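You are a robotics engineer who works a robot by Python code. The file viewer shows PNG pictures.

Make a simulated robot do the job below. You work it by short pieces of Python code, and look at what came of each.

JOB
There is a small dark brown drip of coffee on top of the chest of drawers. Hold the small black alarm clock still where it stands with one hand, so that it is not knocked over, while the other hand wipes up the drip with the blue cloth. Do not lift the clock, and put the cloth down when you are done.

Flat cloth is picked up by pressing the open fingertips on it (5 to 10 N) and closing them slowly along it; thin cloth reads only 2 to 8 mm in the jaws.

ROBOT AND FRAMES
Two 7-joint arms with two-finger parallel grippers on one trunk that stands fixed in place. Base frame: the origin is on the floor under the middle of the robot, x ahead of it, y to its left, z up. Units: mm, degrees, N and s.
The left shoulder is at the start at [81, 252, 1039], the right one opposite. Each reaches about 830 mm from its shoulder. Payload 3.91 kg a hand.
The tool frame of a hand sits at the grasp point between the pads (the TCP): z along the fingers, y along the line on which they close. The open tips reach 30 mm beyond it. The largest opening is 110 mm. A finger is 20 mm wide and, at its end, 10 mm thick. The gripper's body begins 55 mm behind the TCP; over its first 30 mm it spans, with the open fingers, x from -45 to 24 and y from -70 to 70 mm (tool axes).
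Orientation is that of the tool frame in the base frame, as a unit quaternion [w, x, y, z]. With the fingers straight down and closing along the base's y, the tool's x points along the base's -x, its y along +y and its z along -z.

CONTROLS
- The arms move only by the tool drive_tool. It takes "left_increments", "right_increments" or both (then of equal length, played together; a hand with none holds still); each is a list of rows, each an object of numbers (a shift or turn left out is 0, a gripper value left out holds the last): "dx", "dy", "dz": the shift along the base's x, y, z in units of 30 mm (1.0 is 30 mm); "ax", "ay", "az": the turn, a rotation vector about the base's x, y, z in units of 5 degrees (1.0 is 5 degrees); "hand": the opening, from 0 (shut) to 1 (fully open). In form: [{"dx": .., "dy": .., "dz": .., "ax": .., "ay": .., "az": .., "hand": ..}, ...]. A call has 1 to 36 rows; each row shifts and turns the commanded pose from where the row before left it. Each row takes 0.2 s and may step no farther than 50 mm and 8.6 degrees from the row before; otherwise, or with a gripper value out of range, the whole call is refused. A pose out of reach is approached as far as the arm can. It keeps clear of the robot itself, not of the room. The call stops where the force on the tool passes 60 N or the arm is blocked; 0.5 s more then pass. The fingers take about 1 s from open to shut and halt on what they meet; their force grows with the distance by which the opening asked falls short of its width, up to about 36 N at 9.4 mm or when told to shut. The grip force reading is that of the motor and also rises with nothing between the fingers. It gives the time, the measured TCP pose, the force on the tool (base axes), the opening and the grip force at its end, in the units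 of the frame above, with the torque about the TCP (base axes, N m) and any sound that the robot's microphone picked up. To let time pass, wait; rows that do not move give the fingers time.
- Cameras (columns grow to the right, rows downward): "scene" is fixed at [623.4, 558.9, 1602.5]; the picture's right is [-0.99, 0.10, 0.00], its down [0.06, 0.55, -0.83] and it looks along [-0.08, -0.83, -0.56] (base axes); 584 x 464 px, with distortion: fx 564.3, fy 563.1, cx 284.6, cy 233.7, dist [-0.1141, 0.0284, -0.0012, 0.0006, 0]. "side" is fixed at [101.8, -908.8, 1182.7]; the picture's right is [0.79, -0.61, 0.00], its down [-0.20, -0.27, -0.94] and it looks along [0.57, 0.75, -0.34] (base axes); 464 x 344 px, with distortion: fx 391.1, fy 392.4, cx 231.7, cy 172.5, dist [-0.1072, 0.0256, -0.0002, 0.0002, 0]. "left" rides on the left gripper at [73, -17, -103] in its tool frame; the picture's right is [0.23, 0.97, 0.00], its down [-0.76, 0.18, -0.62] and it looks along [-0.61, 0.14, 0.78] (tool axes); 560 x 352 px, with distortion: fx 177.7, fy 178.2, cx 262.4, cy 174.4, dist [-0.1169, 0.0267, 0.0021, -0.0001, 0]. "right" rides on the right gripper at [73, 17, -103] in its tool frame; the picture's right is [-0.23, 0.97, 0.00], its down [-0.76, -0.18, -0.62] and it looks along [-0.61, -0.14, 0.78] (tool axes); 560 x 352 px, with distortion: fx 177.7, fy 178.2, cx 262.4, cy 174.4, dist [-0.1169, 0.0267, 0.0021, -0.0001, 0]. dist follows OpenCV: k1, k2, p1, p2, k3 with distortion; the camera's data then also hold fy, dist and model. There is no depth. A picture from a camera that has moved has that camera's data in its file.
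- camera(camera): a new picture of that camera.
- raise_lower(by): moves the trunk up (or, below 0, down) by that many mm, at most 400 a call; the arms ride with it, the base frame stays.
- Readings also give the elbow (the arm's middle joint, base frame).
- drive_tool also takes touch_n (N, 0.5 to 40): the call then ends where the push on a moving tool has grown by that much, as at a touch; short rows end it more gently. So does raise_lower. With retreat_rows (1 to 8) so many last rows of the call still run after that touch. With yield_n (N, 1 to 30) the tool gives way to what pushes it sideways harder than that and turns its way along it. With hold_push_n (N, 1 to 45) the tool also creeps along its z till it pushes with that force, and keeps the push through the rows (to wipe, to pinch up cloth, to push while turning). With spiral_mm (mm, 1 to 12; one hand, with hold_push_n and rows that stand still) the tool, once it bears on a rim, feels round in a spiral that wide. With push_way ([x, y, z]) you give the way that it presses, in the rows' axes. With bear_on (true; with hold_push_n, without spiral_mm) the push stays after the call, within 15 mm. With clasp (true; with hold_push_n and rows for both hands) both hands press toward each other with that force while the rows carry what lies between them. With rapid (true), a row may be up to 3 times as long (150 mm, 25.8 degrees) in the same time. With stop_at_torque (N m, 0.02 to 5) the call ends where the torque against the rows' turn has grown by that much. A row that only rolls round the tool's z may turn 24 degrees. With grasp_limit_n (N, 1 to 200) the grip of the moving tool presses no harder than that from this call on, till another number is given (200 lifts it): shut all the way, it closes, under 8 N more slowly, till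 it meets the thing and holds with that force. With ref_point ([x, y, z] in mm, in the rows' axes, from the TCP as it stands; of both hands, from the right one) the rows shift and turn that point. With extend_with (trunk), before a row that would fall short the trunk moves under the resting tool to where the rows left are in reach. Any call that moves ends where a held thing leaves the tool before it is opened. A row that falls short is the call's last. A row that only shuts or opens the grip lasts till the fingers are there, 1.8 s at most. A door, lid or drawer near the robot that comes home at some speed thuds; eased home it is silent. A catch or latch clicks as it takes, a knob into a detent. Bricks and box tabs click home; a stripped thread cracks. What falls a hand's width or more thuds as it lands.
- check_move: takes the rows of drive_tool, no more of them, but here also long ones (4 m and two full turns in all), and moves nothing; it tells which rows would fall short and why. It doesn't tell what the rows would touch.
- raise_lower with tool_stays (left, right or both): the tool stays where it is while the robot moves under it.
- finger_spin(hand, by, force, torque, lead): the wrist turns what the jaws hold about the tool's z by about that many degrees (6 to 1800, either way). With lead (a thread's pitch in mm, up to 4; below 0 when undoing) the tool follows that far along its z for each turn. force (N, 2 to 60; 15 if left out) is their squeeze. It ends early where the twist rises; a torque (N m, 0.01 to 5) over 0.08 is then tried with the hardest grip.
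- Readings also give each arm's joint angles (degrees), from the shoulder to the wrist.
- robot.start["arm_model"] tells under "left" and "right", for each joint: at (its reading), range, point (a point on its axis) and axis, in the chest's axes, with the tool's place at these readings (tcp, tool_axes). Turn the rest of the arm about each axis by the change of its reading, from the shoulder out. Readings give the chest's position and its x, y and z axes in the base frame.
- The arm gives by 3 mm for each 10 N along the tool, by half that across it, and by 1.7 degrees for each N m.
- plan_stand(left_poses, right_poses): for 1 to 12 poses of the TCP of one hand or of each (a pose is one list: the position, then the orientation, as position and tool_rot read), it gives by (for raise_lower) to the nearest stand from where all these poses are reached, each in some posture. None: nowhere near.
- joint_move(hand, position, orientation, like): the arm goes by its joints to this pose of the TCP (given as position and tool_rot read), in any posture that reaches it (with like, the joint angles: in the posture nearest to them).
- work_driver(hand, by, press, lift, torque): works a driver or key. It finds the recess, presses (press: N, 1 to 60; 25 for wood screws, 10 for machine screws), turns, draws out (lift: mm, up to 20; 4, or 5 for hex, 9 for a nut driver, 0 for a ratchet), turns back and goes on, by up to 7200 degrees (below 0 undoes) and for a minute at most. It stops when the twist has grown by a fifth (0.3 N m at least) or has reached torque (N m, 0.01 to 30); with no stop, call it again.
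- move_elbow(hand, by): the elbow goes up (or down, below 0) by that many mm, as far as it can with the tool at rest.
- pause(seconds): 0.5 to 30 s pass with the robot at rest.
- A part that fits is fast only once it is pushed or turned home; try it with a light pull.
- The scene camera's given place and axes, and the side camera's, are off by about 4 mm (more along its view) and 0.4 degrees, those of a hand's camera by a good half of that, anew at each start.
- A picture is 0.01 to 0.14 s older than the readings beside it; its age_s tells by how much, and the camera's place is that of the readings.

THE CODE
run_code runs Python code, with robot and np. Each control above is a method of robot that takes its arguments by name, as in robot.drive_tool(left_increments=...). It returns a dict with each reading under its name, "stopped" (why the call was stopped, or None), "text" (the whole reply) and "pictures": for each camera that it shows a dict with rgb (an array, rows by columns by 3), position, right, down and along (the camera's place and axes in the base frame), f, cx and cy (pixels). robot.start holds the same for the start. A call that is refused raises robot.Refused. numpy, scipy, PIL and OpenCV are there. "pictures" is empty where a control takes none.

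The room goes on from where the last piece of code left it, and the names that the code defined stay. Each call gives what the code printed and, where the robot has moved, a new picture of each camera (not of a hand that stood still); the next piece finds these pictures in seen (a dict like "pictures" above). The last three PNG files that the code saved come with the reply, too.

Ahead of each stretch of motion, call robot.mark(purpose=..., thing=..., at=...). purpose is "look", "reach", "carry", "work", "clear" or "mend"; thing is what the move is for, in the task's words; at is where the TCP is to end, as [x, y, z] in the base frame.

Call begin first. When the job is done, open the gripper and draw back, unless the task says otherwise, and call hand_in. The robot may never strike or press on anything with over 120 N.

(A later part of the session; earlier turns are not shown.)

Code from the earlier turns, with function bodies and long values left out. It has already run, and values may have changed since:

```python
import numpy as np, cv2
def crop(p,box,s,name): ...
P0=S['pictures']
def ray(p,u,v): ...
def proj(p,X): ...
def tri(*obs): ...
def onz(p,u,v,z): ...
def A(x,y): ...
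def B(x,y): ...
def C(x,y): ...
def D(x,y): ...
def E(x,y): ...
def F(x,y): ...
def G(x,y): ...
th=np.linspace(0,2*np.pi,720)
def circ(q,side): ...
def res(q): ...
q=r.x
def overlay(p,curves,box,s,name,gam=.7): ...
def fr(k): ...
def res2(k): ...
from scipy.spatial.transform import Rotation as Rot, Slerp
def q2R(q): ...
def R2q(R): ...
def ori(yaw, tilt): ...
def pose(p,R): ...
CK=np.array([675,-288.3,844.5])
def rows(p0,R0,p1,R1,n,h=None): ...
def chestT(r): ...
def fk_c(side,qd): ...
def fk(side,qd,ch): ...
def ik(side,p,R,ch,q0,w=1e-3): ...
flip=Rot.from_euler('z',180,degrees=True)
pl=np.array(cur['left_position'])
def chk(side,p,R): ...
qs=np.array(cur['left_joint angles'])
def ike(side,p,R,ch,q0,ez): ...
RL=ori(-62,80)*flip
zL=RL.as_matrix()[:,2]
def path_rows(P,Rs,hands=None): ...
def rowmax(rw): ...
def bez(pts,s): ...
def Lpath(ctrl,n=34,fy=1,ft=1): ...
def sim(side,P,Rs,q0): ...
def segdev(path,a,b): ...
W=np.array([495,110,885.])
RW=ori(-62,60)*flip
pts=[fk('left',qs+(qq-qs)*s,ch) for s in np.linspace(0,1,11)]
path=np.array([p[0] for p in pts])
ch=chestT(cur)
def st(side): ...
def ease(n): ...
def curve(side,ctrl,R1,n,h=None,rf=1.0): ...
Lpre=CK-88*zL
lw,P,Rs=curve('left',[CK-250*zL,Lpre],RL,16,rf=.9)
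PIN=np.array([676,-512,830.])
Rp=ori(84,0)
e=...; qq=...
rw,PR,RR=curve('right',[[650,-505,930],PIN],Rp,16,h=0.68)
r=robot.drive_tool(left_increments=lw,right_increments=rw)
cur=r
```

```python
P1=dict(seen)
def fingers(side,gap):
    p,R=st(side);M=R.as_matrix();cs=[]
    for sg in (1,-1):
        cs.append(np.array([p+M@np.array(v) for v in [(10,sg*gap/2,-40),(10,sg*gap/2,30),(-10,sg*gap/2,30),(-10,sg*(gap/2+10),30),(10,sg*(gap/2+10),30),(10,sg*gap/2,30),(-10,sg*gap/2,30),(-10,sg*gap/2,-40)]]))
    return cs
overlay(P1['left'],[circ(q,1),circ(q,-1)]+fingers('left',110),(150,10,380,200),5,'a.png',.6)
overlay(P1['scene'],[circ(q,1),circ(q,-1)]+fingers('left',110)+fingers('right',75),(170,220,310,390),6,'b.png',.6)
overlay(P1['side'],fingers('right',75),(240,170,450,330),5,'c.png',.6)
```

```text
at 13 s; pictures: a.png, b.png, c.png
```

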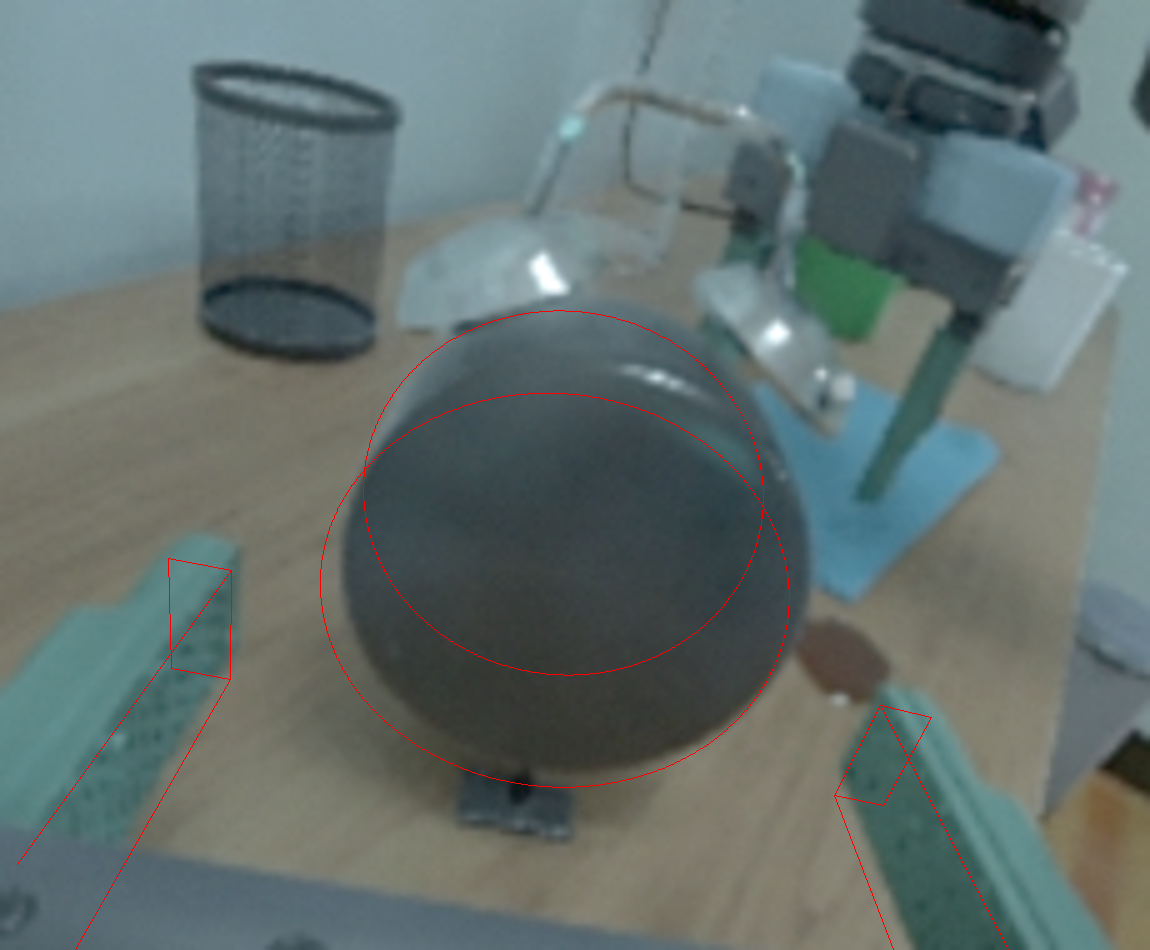

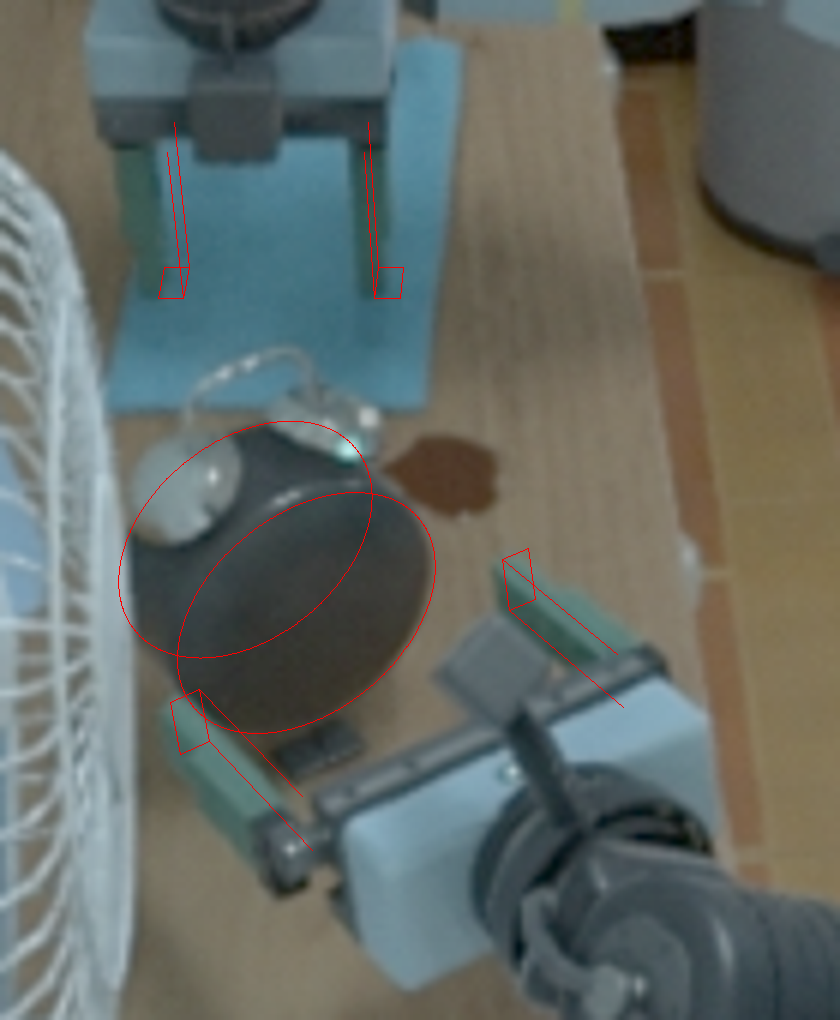

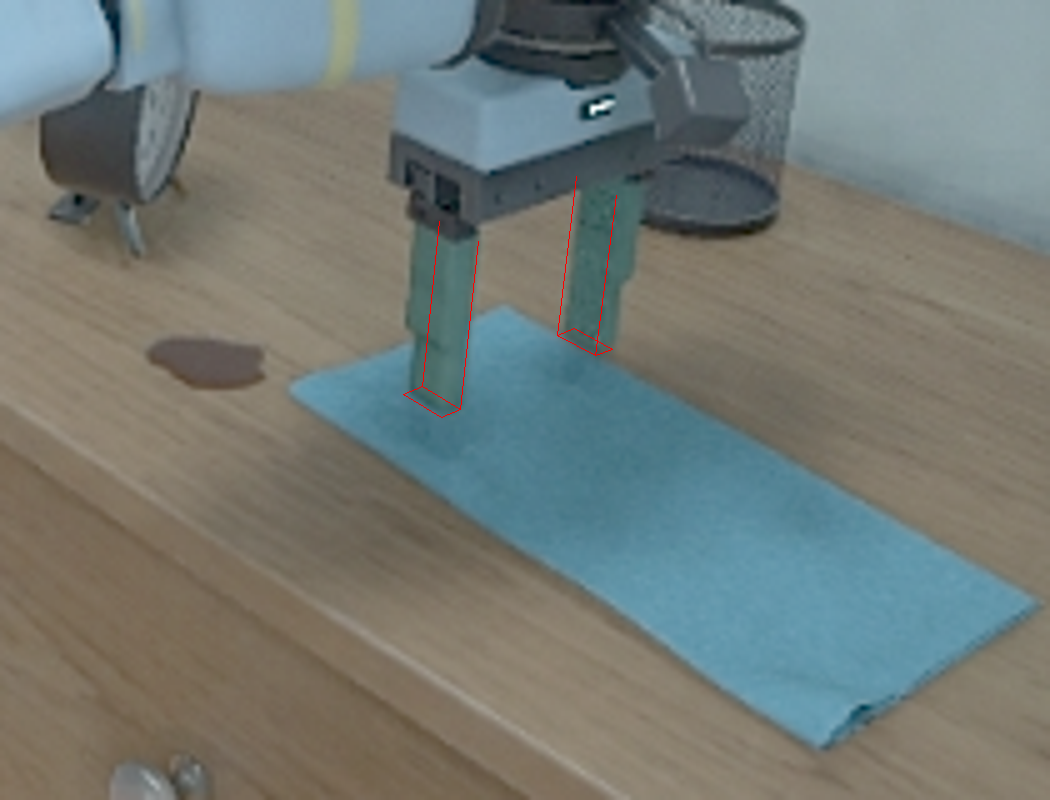

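```python
a=RL.as_matrix()[:,1]; a=a*np.sign(a[0])
CK2=CK-3.0*a+[0,0,.5]; Lg=CK2-13*zL; print(CK2,Lg)
robot.mark(purpose='reach',thing='small black alarm clock',at=[float(v) for v in Lg])
r=robot.move_elbow(hand='left',by=40);print(r['text']);cur=r
lw,P,Rs=curve('left',[CK2-70*zL,Lg],RL,7)
print(robot.check_move(left_increments=lw)['text'])
```

```text
[ 672.35115722 -289.70841469  845.        ] [ 666.34074717 -278.40447743  847.25742631]
time_s: 13.7
left_position: [634.6, -212.4, 861.1]
left_tool_rot: [0.331, 0.656, -0.395, 0.551]
left_wrist_force: [0.5, -0.6, -0.6]
left_moment: [0.0, 0.0, 0.0]
left_finger_gap: 110.1
left_grasp_force: 0.0
left_joint angles: [140.0, 4.5, -85.6, 84.1, 45.1, -23.4, -129.7]
left_elbow: [465.2, 250.2, 864.3]
right_position: [676.4, -512.7, 827.9]
right_tool_rot: [-0.001, -0.67, 0.742, 0.0]
right_wrist_force: [0.5, -0.4, 0.5]
right_moment: [-0.04, -0.01, -0.02]
right_finger_gap: 75.0
right_grasp_force: 0.1
right_joint angles: [-14.6, 144.5, 45.0, 31.1, 124.3, -98.6, -95.9]
right_elbow: [384.7, -428.5, 956.6]
trunk travel left (down, up): [-100.0, 414.0]
chest position: [115.9, 0.6, 845.1]
chest axes: [[0.7088, 0.0, -0.7054], [0.0, 1.0, 0.0], [0.7054, 0.0, 0.7088]]
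every row is in reach
at 14 s; pictures: scene, side
```

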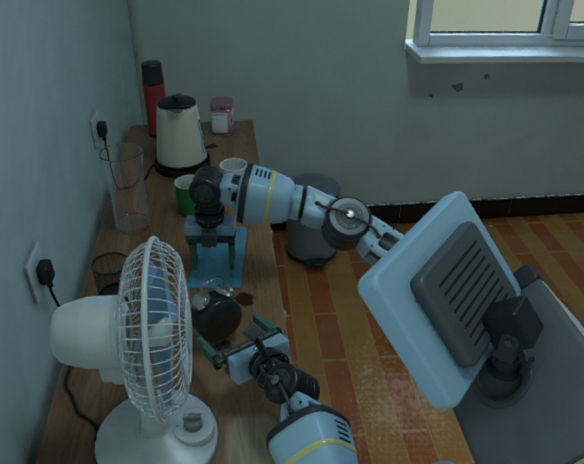

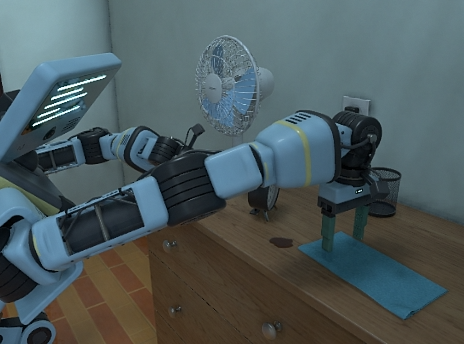

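```python
r=robot.drive_tool(left_increments=lw);print(r['text']);cur=r
P2=r['pictures']
q2=q.copy();q2[:3]=CK2
overlay(P2['left'],[circ(q2,1),circ(q2,-1)]+fingers('left',110),(130,20,400,240),4,'a.png',.6)
overlay(P2['scene'],[circ(q,1),circ(q,-1)]+fingers('left',110),(170,260,310,390),7,'b.png',.6)
```

```text
time_s: 15.8
left_position: [667.6, -279.9, 845.2]
left_tool_rot: [0.331, 0.659, -0.393, 0.549]
left_wrist_force: [-0.2, -0.3, -0.2]
left_moment: [0.0, -0.02, 0.0]
left_finger_gap: 110.1
left_grasp_force: 0.1
left_joint angles: [142.5, -9.4, -92.1, 62.0, 57.3, -14.3, -137.9]
left_elbow: [452.6, 167.3, 871.7]
right_position: [676.7, -512.9, 827.8]
right_tool_rot: [-0.001, -0.67, 0.742, 0.0]
right_wrist_force: [0.1, 0.3, 0.2]
right_moment: [0.0, 0.0, 0.05]
right_finger_gap: 75.0
right_grasp_force: 0.0
right_joint angles: [-14.4, 144.5, 45.0, 31.0, 124.3, -98.7, -95.9]
right_elbow: [384.7, -428.5, 956.6]
left joints allow a turn about the tool's z of: [0.0, -90.0]
trunk travel left (down, up): [-100.0, 414.0]
chest position: [119.3, -1.1, 843.3]
chest axes: [[0.708, 0.0, -0.7063], [0.0, 1.0, 0.0], [0.7063, 0.0, 0.708]]
Traceback (most recent call last):
  File "code23", line 5, in <module>
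    overlay(P2['left'],[circ(q2,1),circ(q2,-1)]+fingers('left',110),(130,20,400,240),4,'a.png',.6)
            ~~^^^^^^^^
KeyError: 'left'
at 16 s; pictures: scene, left, side
```

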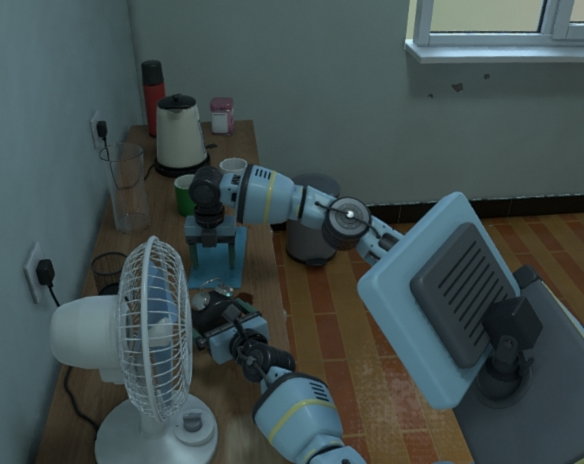

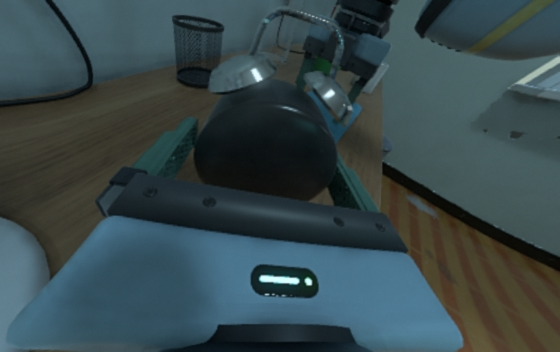

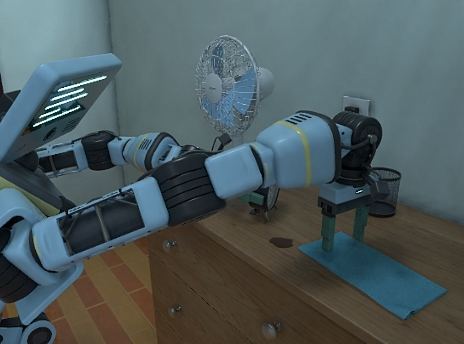

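```python
P2=dict(seen)
overlay(P2['left'],[circ(q2,1),circ(q2,-1)]+fingers('left',110),(130,20,400,240),4,'a.png',.6)
overlay(P2['scene'],[circ(q,1),circ(q,-1)]+fingers('left',110),(170,260,310,390),7,'b.png',.6)
p,R=st('left');print(R.inv().apply(CK2-p))
```

```text
[ 1.73760258  0.43781363 10.75209515]
at 16 s; pictures: a.png, b.png
```

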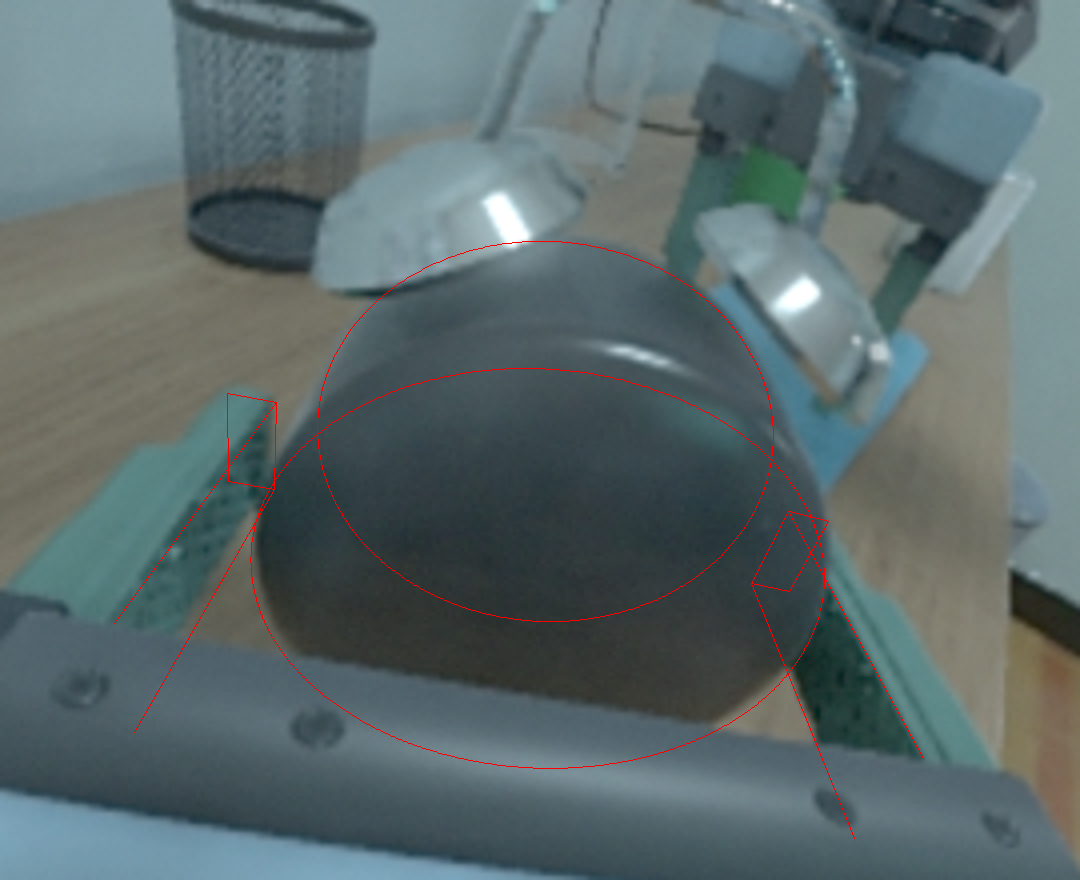

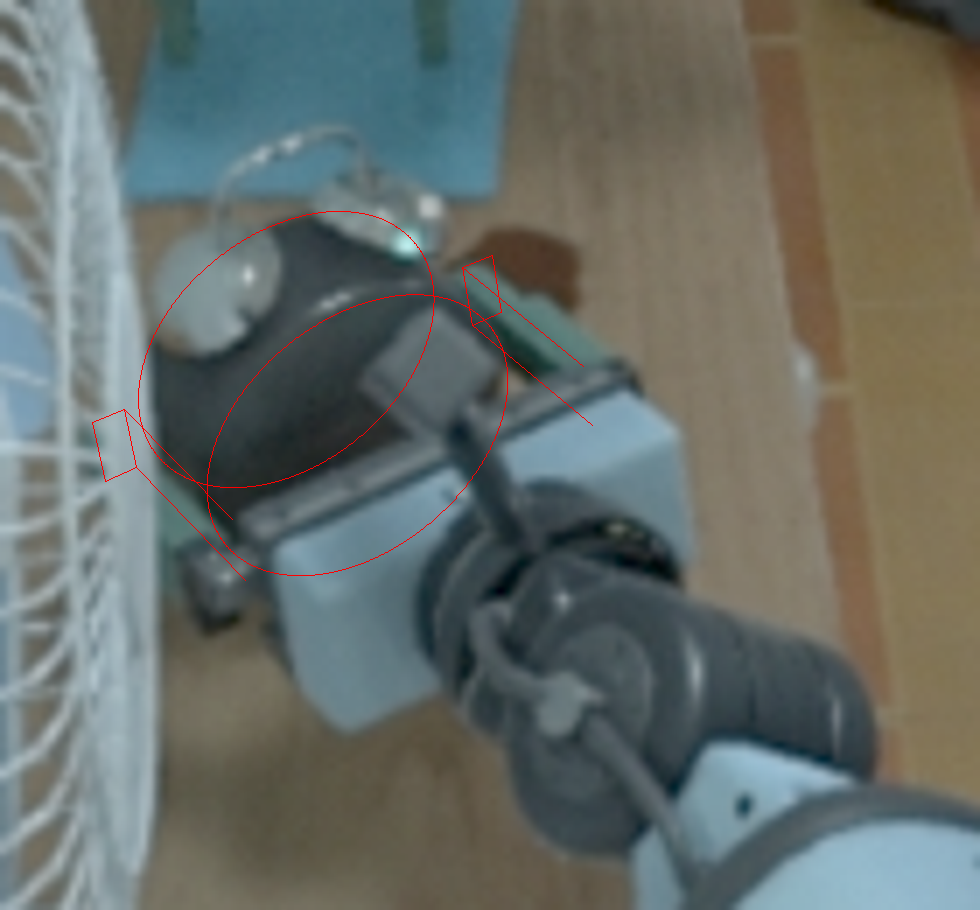

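```python
robot.mark(purpose='work',thing='hold the small black alarm clock still',at=[float(v) for v in st('left')[0]])
r=robot.drive_tool(left_increments=[{'hand':0.92},{'hand':0.86},{'hand':0.78},{'hand':0.7},{},{}],grasp_limit_n=14);print(r['text']);cur=r
```

```text
time_s: 17.3
left_position: [667.6, -278.5, 845.2]
left_tool_rot: [0.331, 0.659, -0.393, 0.549]
left_wrist_force: [-0.1, 0.7, 0.5]
left_mean force: [-0.19, 0.12, 0.12]
left_moment: [0.01, 0.0, 0.0]
left_finger_gap: 98.4
left_grasp_force: 14.6
left_joint angles: [142.6, -9.4, -92.1, 62.1, 57.2, -14.3, -137.9]
left_elbow: [452.6, 167.3, 871.7]
right_position: [676.7, -512.8, 827.6]
right_tool_rot: [-0.001, -0.67, 0.742, 0.0]
right_wrist_force: [-0.4, 0.3, 0.0]
right_mean force: [0.02, 0.02, -0.01]
right_moment: [0.0, 0.01, -0.01]
right_finger_gap: 75.0
right_grasp_force: 0.0
right_joint angles: [-14.4, 144.5, 45.0, 31.0, 124.3, -98.7, -95.9]
right_elbow: [387.1, -428.0, 954.0]
left joints allow a turn about the tool's z of: [0.0, -90.0]
trunk travel left (down, up): [-100.0, 414.0]
chest position: [119.2, -1.1, 843.3]
chest axes: [[0.708, 0.0, -0.7062], [0.0, 1.0, 0.0], [0.7062, 0.0, 0.708]]
at 17 s; pictures: scene, left, side
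```

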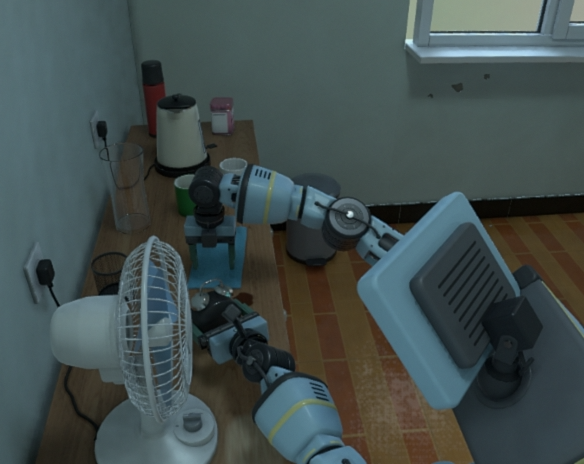

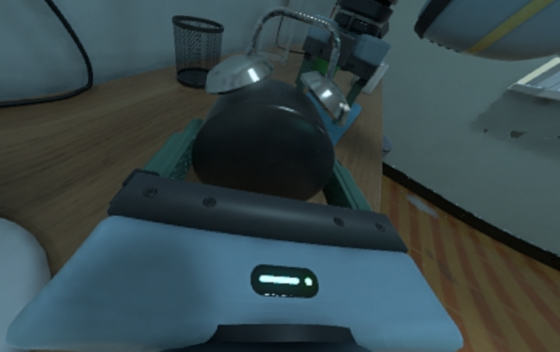

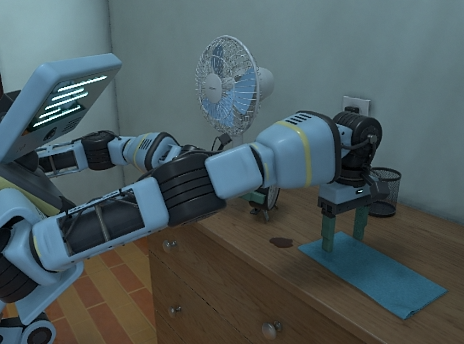

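```python
pr_=P1['right']
print([onz(pr_,u,v,781) for u,v in [(222,193),(190,132),(160,65),(134,2),(332,2),(332,80),(331,140),(310,180)]])
overlay(pr_,fingers('right',75),(130,0,400,240),4,'a.png',.7)
# drip outline from scene and side
for nm in ('scene','side'):
    p=P0[nm];c=proj(p,[615.7,-410.4,779])[0]
    print(nm,c)
print([onz(*G(*k),779) for k in [(650,343),(740,270),(870,300),(875,385),(790,438),(700,400)]])
print([onz(*B(*k),779) for k in [(247,555),(280,537),(362,545),(365,575),(320,590),(270,575)]])
print([onz(*C(*k),779) for k in [(458,250),(480,225),(530,218),(538,238),(495,280)]])
```

```text
[array([ 744.6, -459.1,  781. ]), array([ 737.6, -539.6,  781. ]), array([ 729.9, -597.2,  781. ]), array([ 723.3, -635. ,  781. ]), array([ 600.6, -591.8,  781. ]), array([ 607.3, -542.5,  781. ]), array([ 614.4, -488.7,  781. ]), array([ 642.2, -445.4,  781. ])]
scene [244.25483359 299.30317465]
side [282.18033957 241.37654822]
[array([ 639.1, -416.7,  779. ]), array([ 621.5, -436.4,  779. ]), array([ 597.4, -425.1,  779. ]), array([ 597.9, -400.5,  779. ]), array([ 614.2, -387.1,  779. ]), array([ 630.4, -399.4,  779. ])]
[array([ 596.4, -391.3,  779. ]), array([ 617.7, -388.6,  779. ]), array([ 640.1, -414.8,  779. ]), array([ 623.2, -432.9,  779. ]), array([ 600.4, -430.1,  779. ]), array([ 592.8, -409.1,  779. ])]
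[array([ 609.1, -438.3,  779. ]), array([ 594.1, -423.3,  779. ]), array([ 595.6, -394.7,  779. ]), array([ 610.9, -391.4,  779. ]), array([ 637.1, -419.8,  779. ])]
at 17 s; pictures: a.png
```

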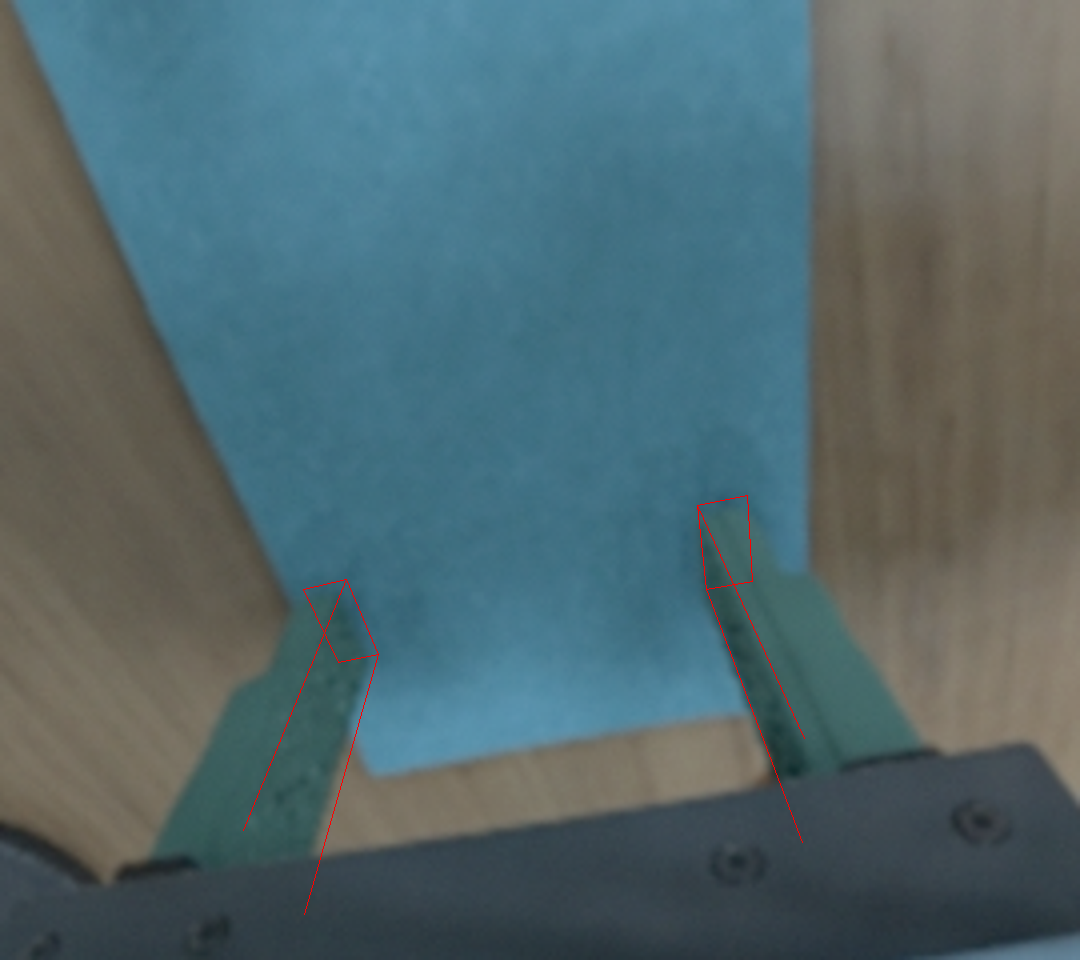

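```python
robot.mark(purpose='reach',thing='blue cloth',at=[675,-512,810])
r=robot.drive_tool(right_increments=[{'dx':-0.03,'dz':-0.3},{'dz':-0.15},{'dz':-0.1},{'dz':-0.1},{'dz':-0.1},{'dz':-0.1},{'dz':-0.1}],touch_n=3);print(r['text']);cur=r
if r['stopped']:
    rw=[{},{},{}]+[{'hand':float(h)} for h in np.linspace(0.63,0,14)]+[{},{}]
    r=robot.drive_tool(right_increments=rw,hold_push_n=7,grasp_limit_n=200);print(r['text']);cur=r
```

```text
time_s: 19.0
left_position: [667.6, -278.5, 845.2]
left_tool_rot: [0.331, 0.659, -0.393, 0.549]
left_wrist_force: [0.3, -0.9, -0.4]
left_moment: [0.02, 0.02, 0.01]
left_finger_gap: 98.4
left_grasp_force: 13.8
left_joint angles: [142.6, -9.4, -92.1, 62.0, 57.3, -14.3, -137.9]
left_elbow: [452.6, 167.3, 871.7]
right_position: [675.5, -512.8, 812.5]
right_tool_rot: [-0.001, -0.67, 0.742, -0.001]
right_wrist_force: [0.0, -0.2, 0.7]
right_moment: [0.02, -0.04, -0.01]
right_finger_gap: 75.0
right_grasp_force: 0.1
right_joint angles: [-14.1, 142.5, 44.9, 35.7, 123.8, -96.1, -93.8]
right_elbow: [379.7, -437.8, 954.7]
right joints allow a turn about the tool's z of: [270.0, -80.0]
trunk travel left (down, up): [-99.0, 415.0]
chest position: [119.2, -1.1, 843.3]
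chest axes: [[0.708, 0.0, -0.7062], [0.0, 1.0, 0.0], [0.7062, 0.0, 0.708]]
stopped in row 5 (right hand): the force on the tool changed by as much as was asked; the commanded pose now lies on the row's line, as far along as the tool got
time_s: 42.9
left_position: [667.3, -278.2, 845.2]
left_tool_rot: [0.331, 0.659, -0.393, 0.549]
left_wrist_force: [-0.9, 0.2, -0.5]
left_mean force: [-0.03, -0.05, -0.07]
left_moment: [0.02, 0.02, 0.03]
left_finger_gap: 98.4
left_grasp_force: 14.0
left_joint angles: [142.6, -9.4, -92.1, 62.0, 57.3, -14.3, -137.9]
left_elbow: [452.6, 167.3, 871.7]
right_position: [675.5, -512.6, 811.6]
right_tool_rot: [0.002, -0.669, 0.743, 0.001]
right_wrist_force: [0.6, 0.7, 8.5]
right_mean force: [-0.09, 0.59, 7.08]
right_moment: [0.01, -0.09, -0.01]
right_finger_gap: 7.9
right_grasp_force: 11.9
right_joint angles: [-14.2, 142.4, 45.2, 35.8, 123.7, -96.0, -93.6]
right_elbow: [381.8, -437.1, 951.9]
right joints allow a turn about the tool's z of: [270.0, -80.0]
trunk travel left (down, up): [-99.0, 415.0]
chest position: [118.9, -0.8, 843.4]
chest axes: [[0.7083, -0.0003, -0.7059], [0.0, 1.0, -0.0004], [0.7059, 0.0003, 0.7083]]
at 43 s; pictures: scene, right, side
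```

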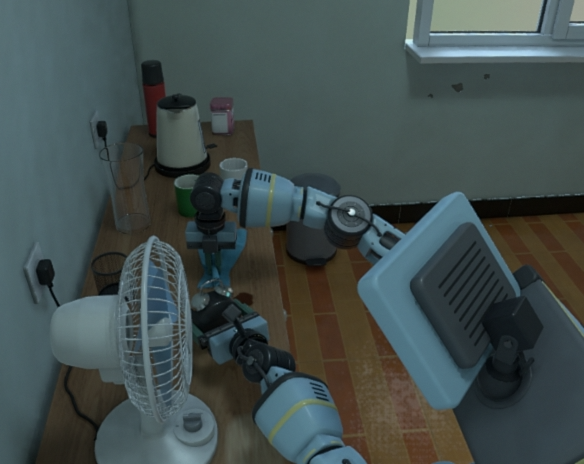

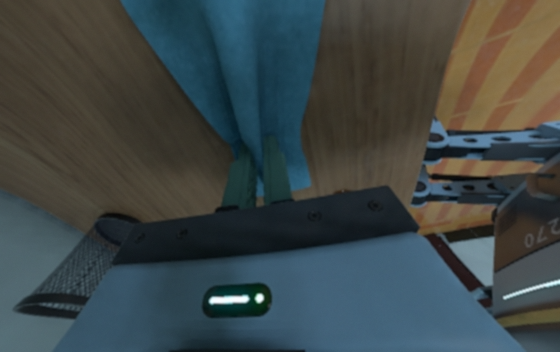

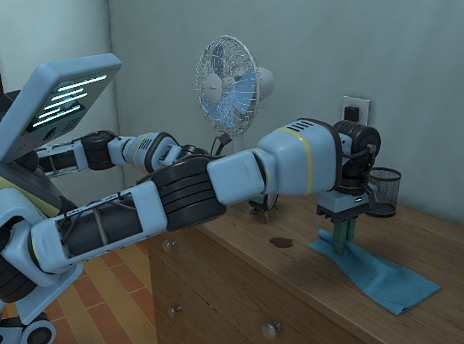

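```python
P3=dict(seen)
overlay(P3['right'],[],(170,60,370,230),5,'a.png',.7)
overlay(P3['side'],[],(250,190,450,330),5,'b.png',.7)
overlay(P3['scene'],[],(170,220,270,320),8,'c.png',.7)
rr=robot.camera(camera='right');print(rr['text'])
```

```text
taken
at 43 s; pictures: a.png, b.png, c.png
```

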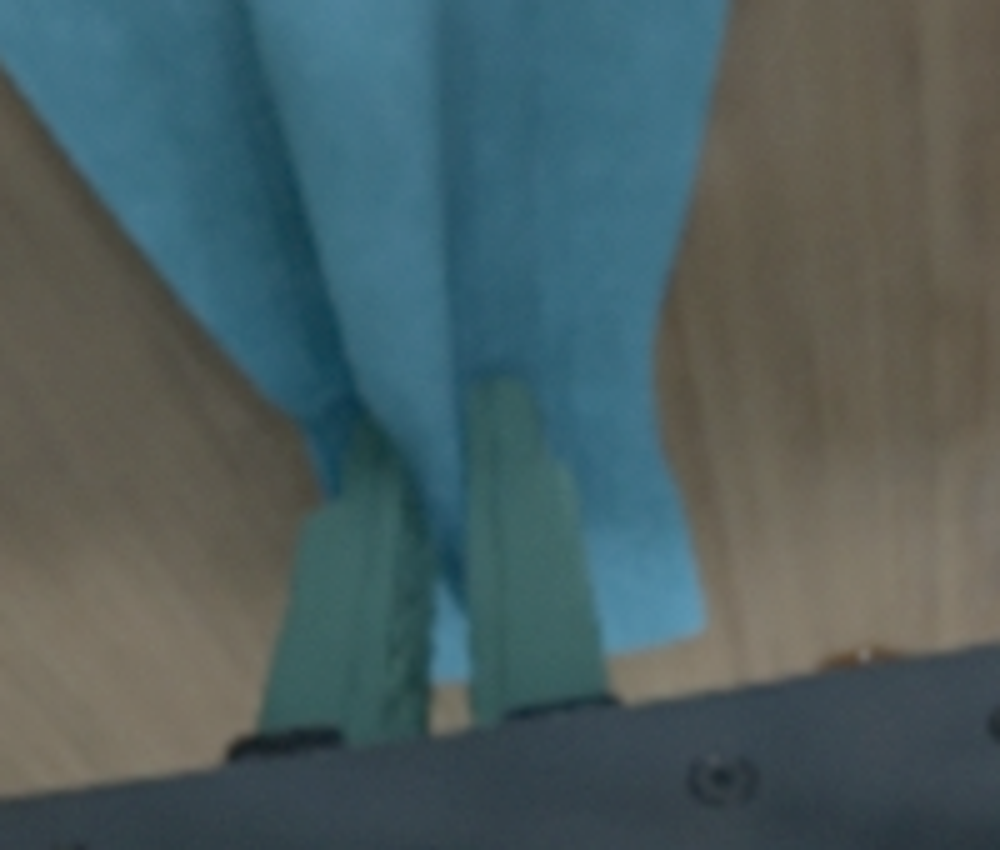

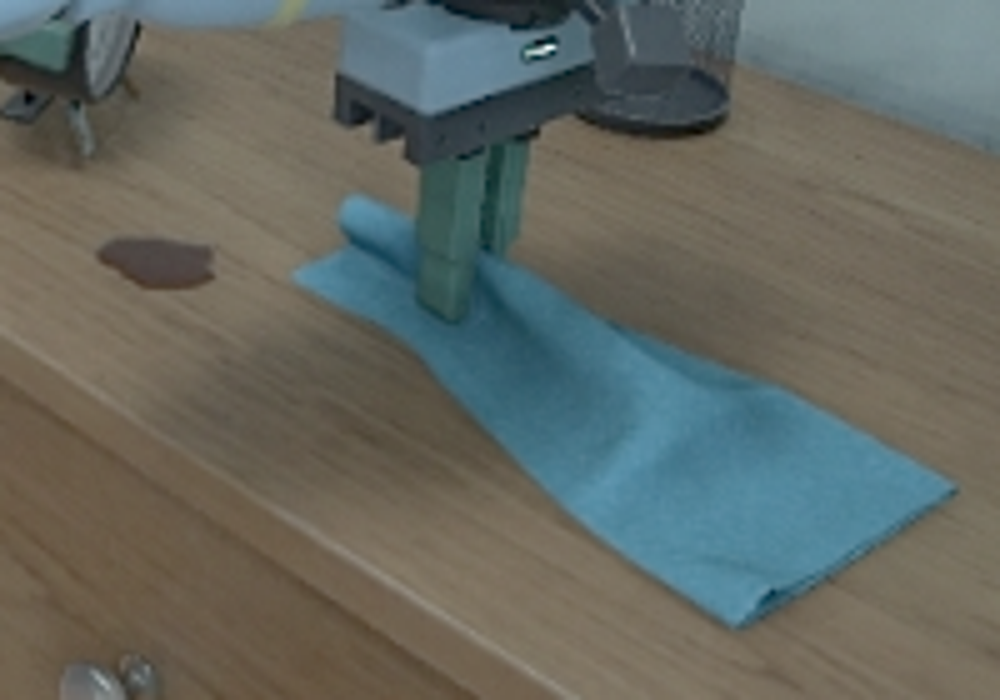

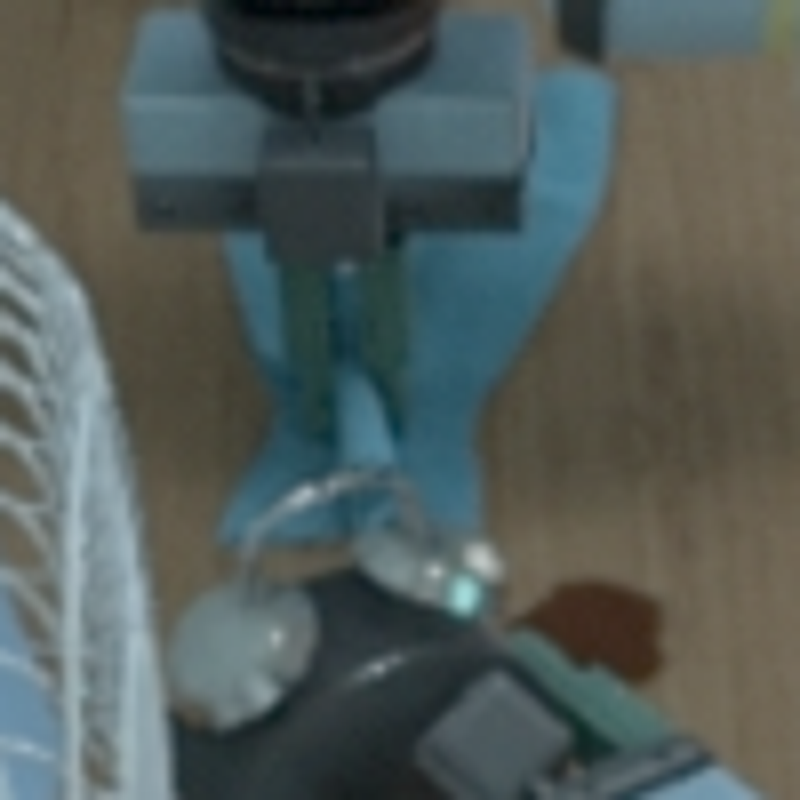

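```python
T=np.array([600,-440,817.])
robot.mark(purpose='carry',thing='blue cloth to the coffee drip',at=[float(v) for v in T])
p0,R0=st('right')
rw,PR,RR=curve('right',[p0+[0,0,28],[610,-450,842],T],R0,9,h=0)
rw=[{'hand':0.0,'dz':0.05}]+rw
r=robot.drive_tool(right_increments=rw);print(r['text']);cur=r
```

```text
time_s: 45.3
left_position: [667.6, -278.5, 845.2]
left_tool_rot: [0.331, 0.659, -0.393, 0.55]
left_wrist_force: [0.0, 0.0, 0.1]
left_moment: [-0.02, -0.04, -0.03]
left_finger_gap: 98.4
left_grasp_force: 13.9
left_joint angles: [142.6, -9.4, -92.1, 62.0, 57.3, -14.3, -137.9]
left_elbow: [451.7, 168.3, 871.9]
right_position: [599.6, -440.5, 815.2]
right_tool_rot: [0.002, -0.669, 0.743, 0.0]
right_wrist_force: [1.3, -0.7, 2.6]
right_moment: [-0.02, -0.1, -0.04]
right_finger_gap: 7.8
right_grasp_force: 11.5
right_joint angles: [4.3, 129.2, 42.4, 78.7, 119.2, -90.5, -68.6]
right_elbow: [294.2, -498.9, 984.5]
right joints allow a turn about the tool's z of: [250.0, -100.0]
trunk travel left (down, up): [-99.0, 415.0]
chest position: [119.2, -1.1, 843.4]
chest axes: [[0.7081, 0.0, -0.7061], [0.0, 1.0, 0.0], [0.7061, 0.0, 0.7081]]
at 45 s; pictures: scene, right, side
```

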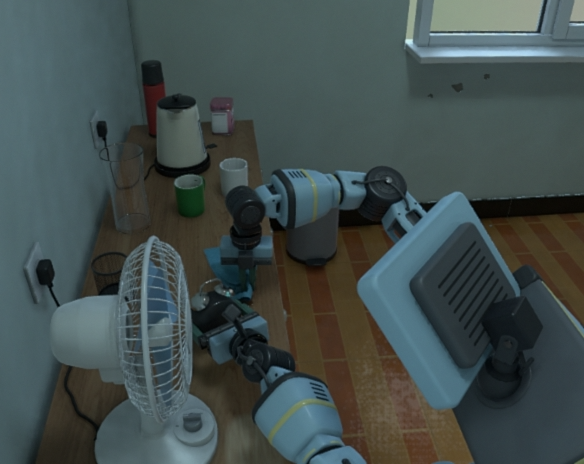

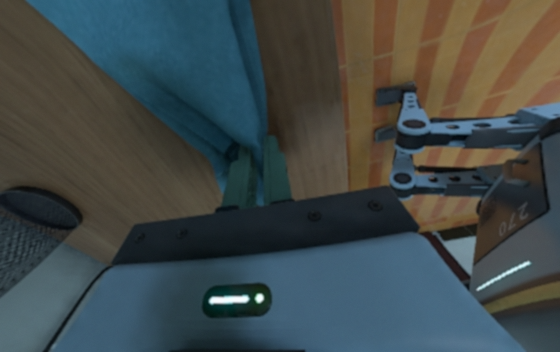

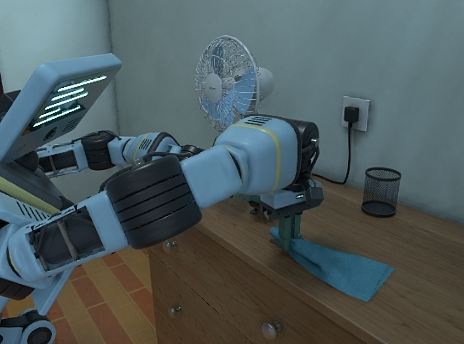

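```python
P4=dict(seen)
dr=np.array([613,-412,779])+24*np.c_[np.cos(th),np.sin(th),0*th]
overlay(P4['right'],[],(170,60,370,230),5,'a.png',.7)
overlay(P4['side'],[dr],(240,180,400,310),7,'b.png',.7)
overlay(P4['scene'],[dr],(190,240,290,340),9,'c.png',.7)
```

```text
at 45 s; pictures: a.png, b.png, c.png
```

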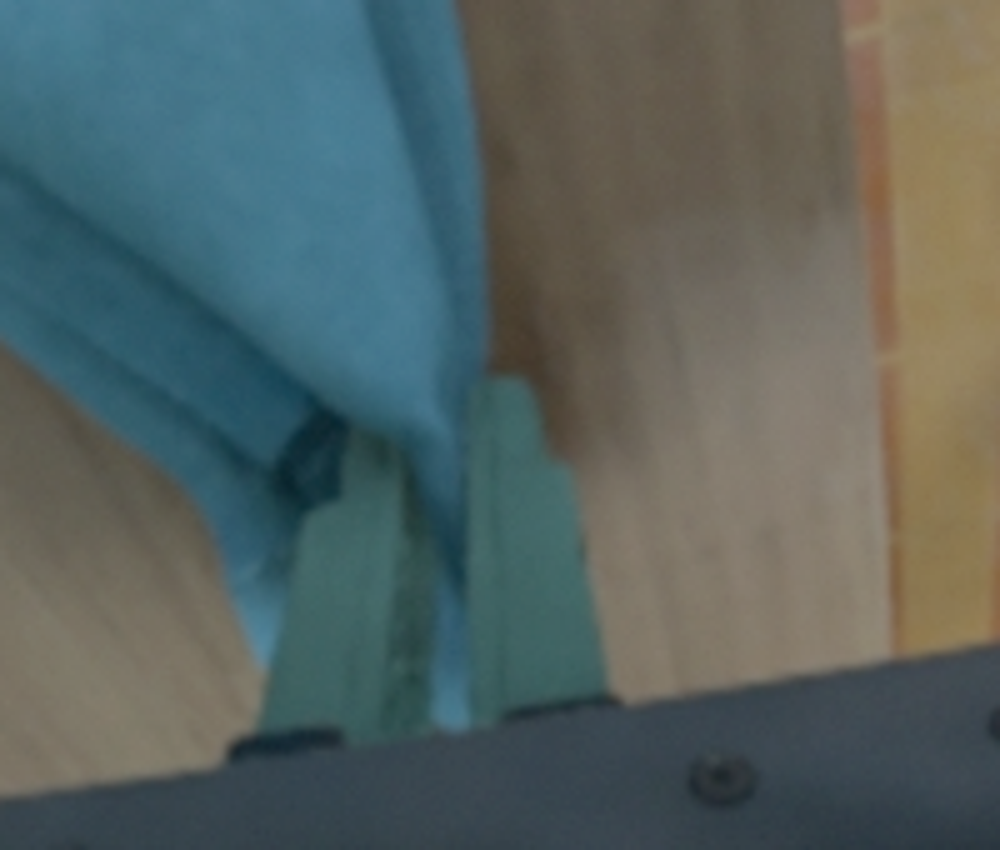

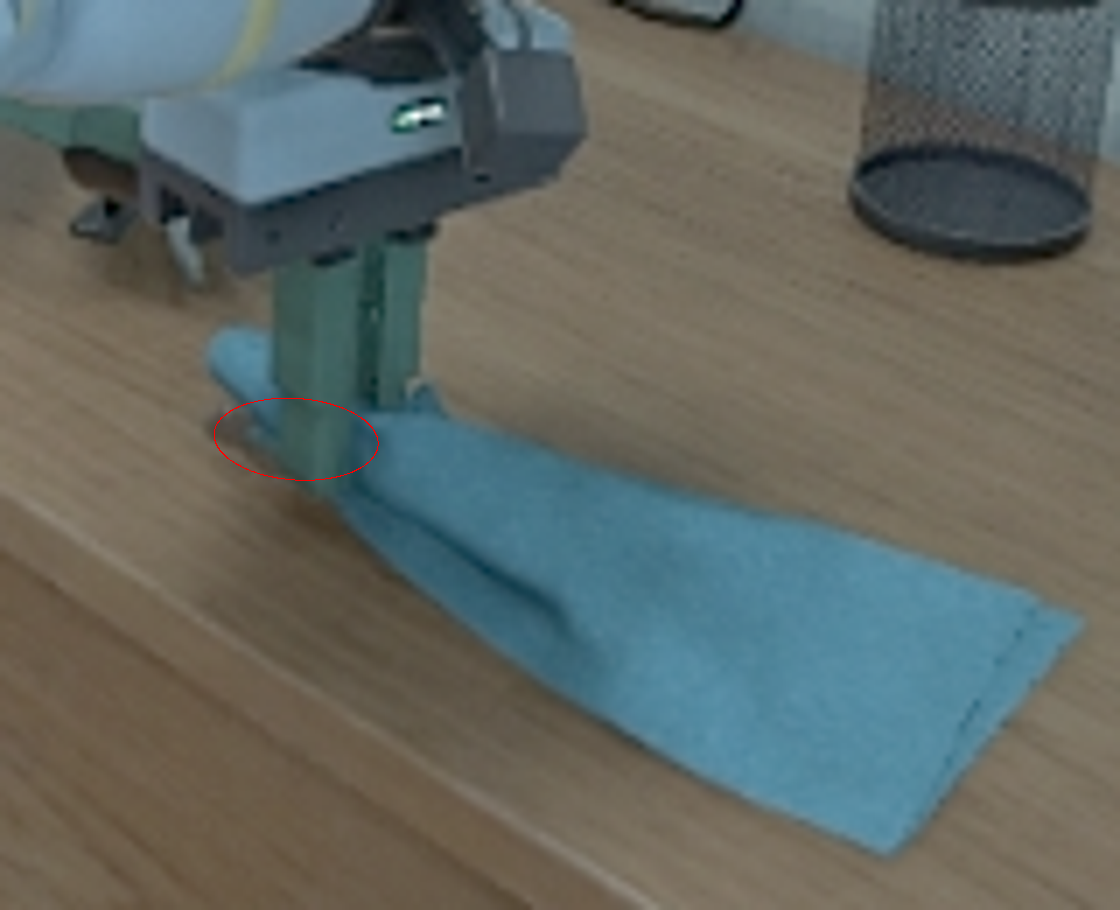

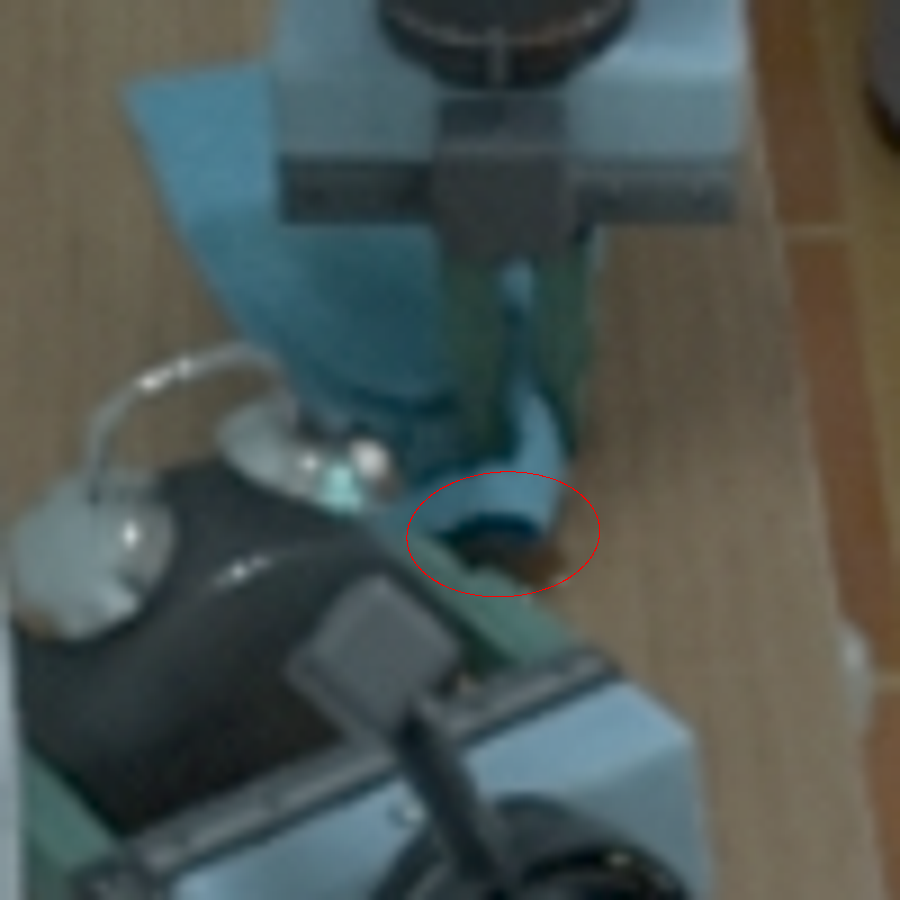

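```python
robot.mark(purpose='work',thing='wipe up the coffee drip with the blue cloth',at=[630,-432,814])
p0,R0=st('right')
wp=[p0[:2],(632,-432),(582,-422),(632,-412),(582,-403),(624,-396),(584,-393),(630,-406),(582,-418),(630,-430)]
rw=[{},{}]
for A_,B_ in zip(wp[:-1],wp[1:]):
    d=np.array(B_,float)-np.array(A_,float)
    n=4 if np.linalg.norm(d)>48 else 3
    for f_ in np.diff(ease(n)): rw.append({'dx':float(d[0]*f_/30),'dy':float(d[1]*f_/30)})
print(len(rw))
r=robot.drive_tool(right_increments=rw,hold_push_n=7);print(r['text']);cur=r
```

```text
34
time_s: 52.6
left_position: [667.1, -278.2, 845.2]
left_tool_rot: [0.332, 0.658, -0.394, 0.549]
left_wrist_force: [-0.6, -0.2, -0.3]
left_moment: [0.02, 0.01, -0.02]
left_finger_gap: 98.4
left_grasp_force: 14.4
left_joint angles: [142.6, -9.4, -92.2, 62.0, 57.2, -14.3, -137.9]
left_elbow: [450.8, 168.5, 869.9]
right_position: [628.0, -429.5, 812.9]
right_tool_rot: [0.002, -0.669, 0.743, 0.002]
right_wrist_force: [-3.6, -0.5, 8.8]
right_moment: [-0.04, 0.05, 0.0]
right_finger_gap: 7.7
right_grasp_force: 11.5
right_joint angles: [-0.7, 134.1, 44.3, 71.2, 121.1, -90.2, -70.8]
right_elbow: [323.0, -475.1, 988.6]
right joints allow a turn about the tool's z of: [250.0, -100.0]
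trunk travel left (down, up): [-99.0, 415.0]
chest position: [117.2, 0.6, 844.5]
chest axes: [[0.7085, -0.0002, -0.7057], [0.0, 1.0, -0.0003], [0.7057, 0.0002, 0.7085]]
at 53 s; pictures: scene, right, side
```

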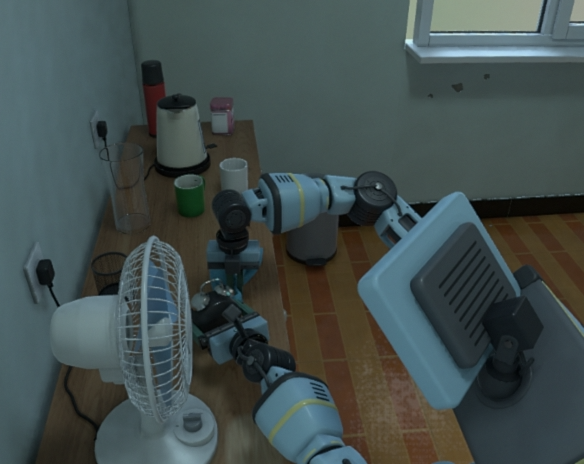

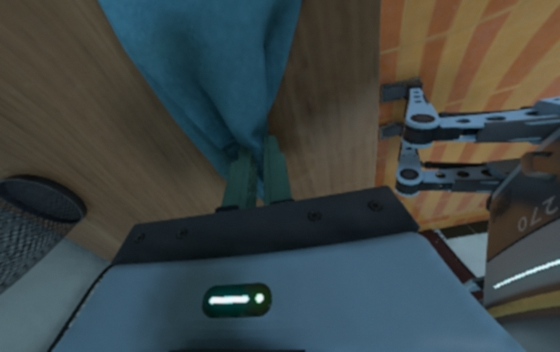

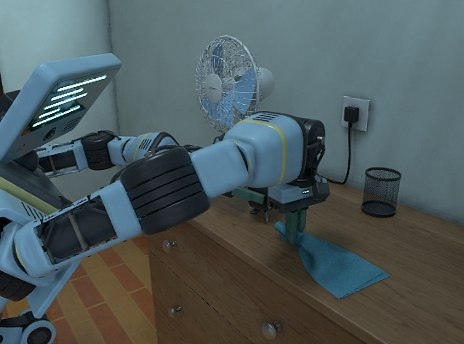

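```python
P5=dict(seen)
overlay(P5['right'],[dr],(170,60,370,230),5,'a.png',.7)
overlay(P5['side'],[dr],(240,180,400,310),7,'b.png',.7)
overlay(P5['scene'],[dr],(190,240,290,340),9,'c.png',.7)
```

```text
at 53 s; pictures: a.png, b.png, c.png
```

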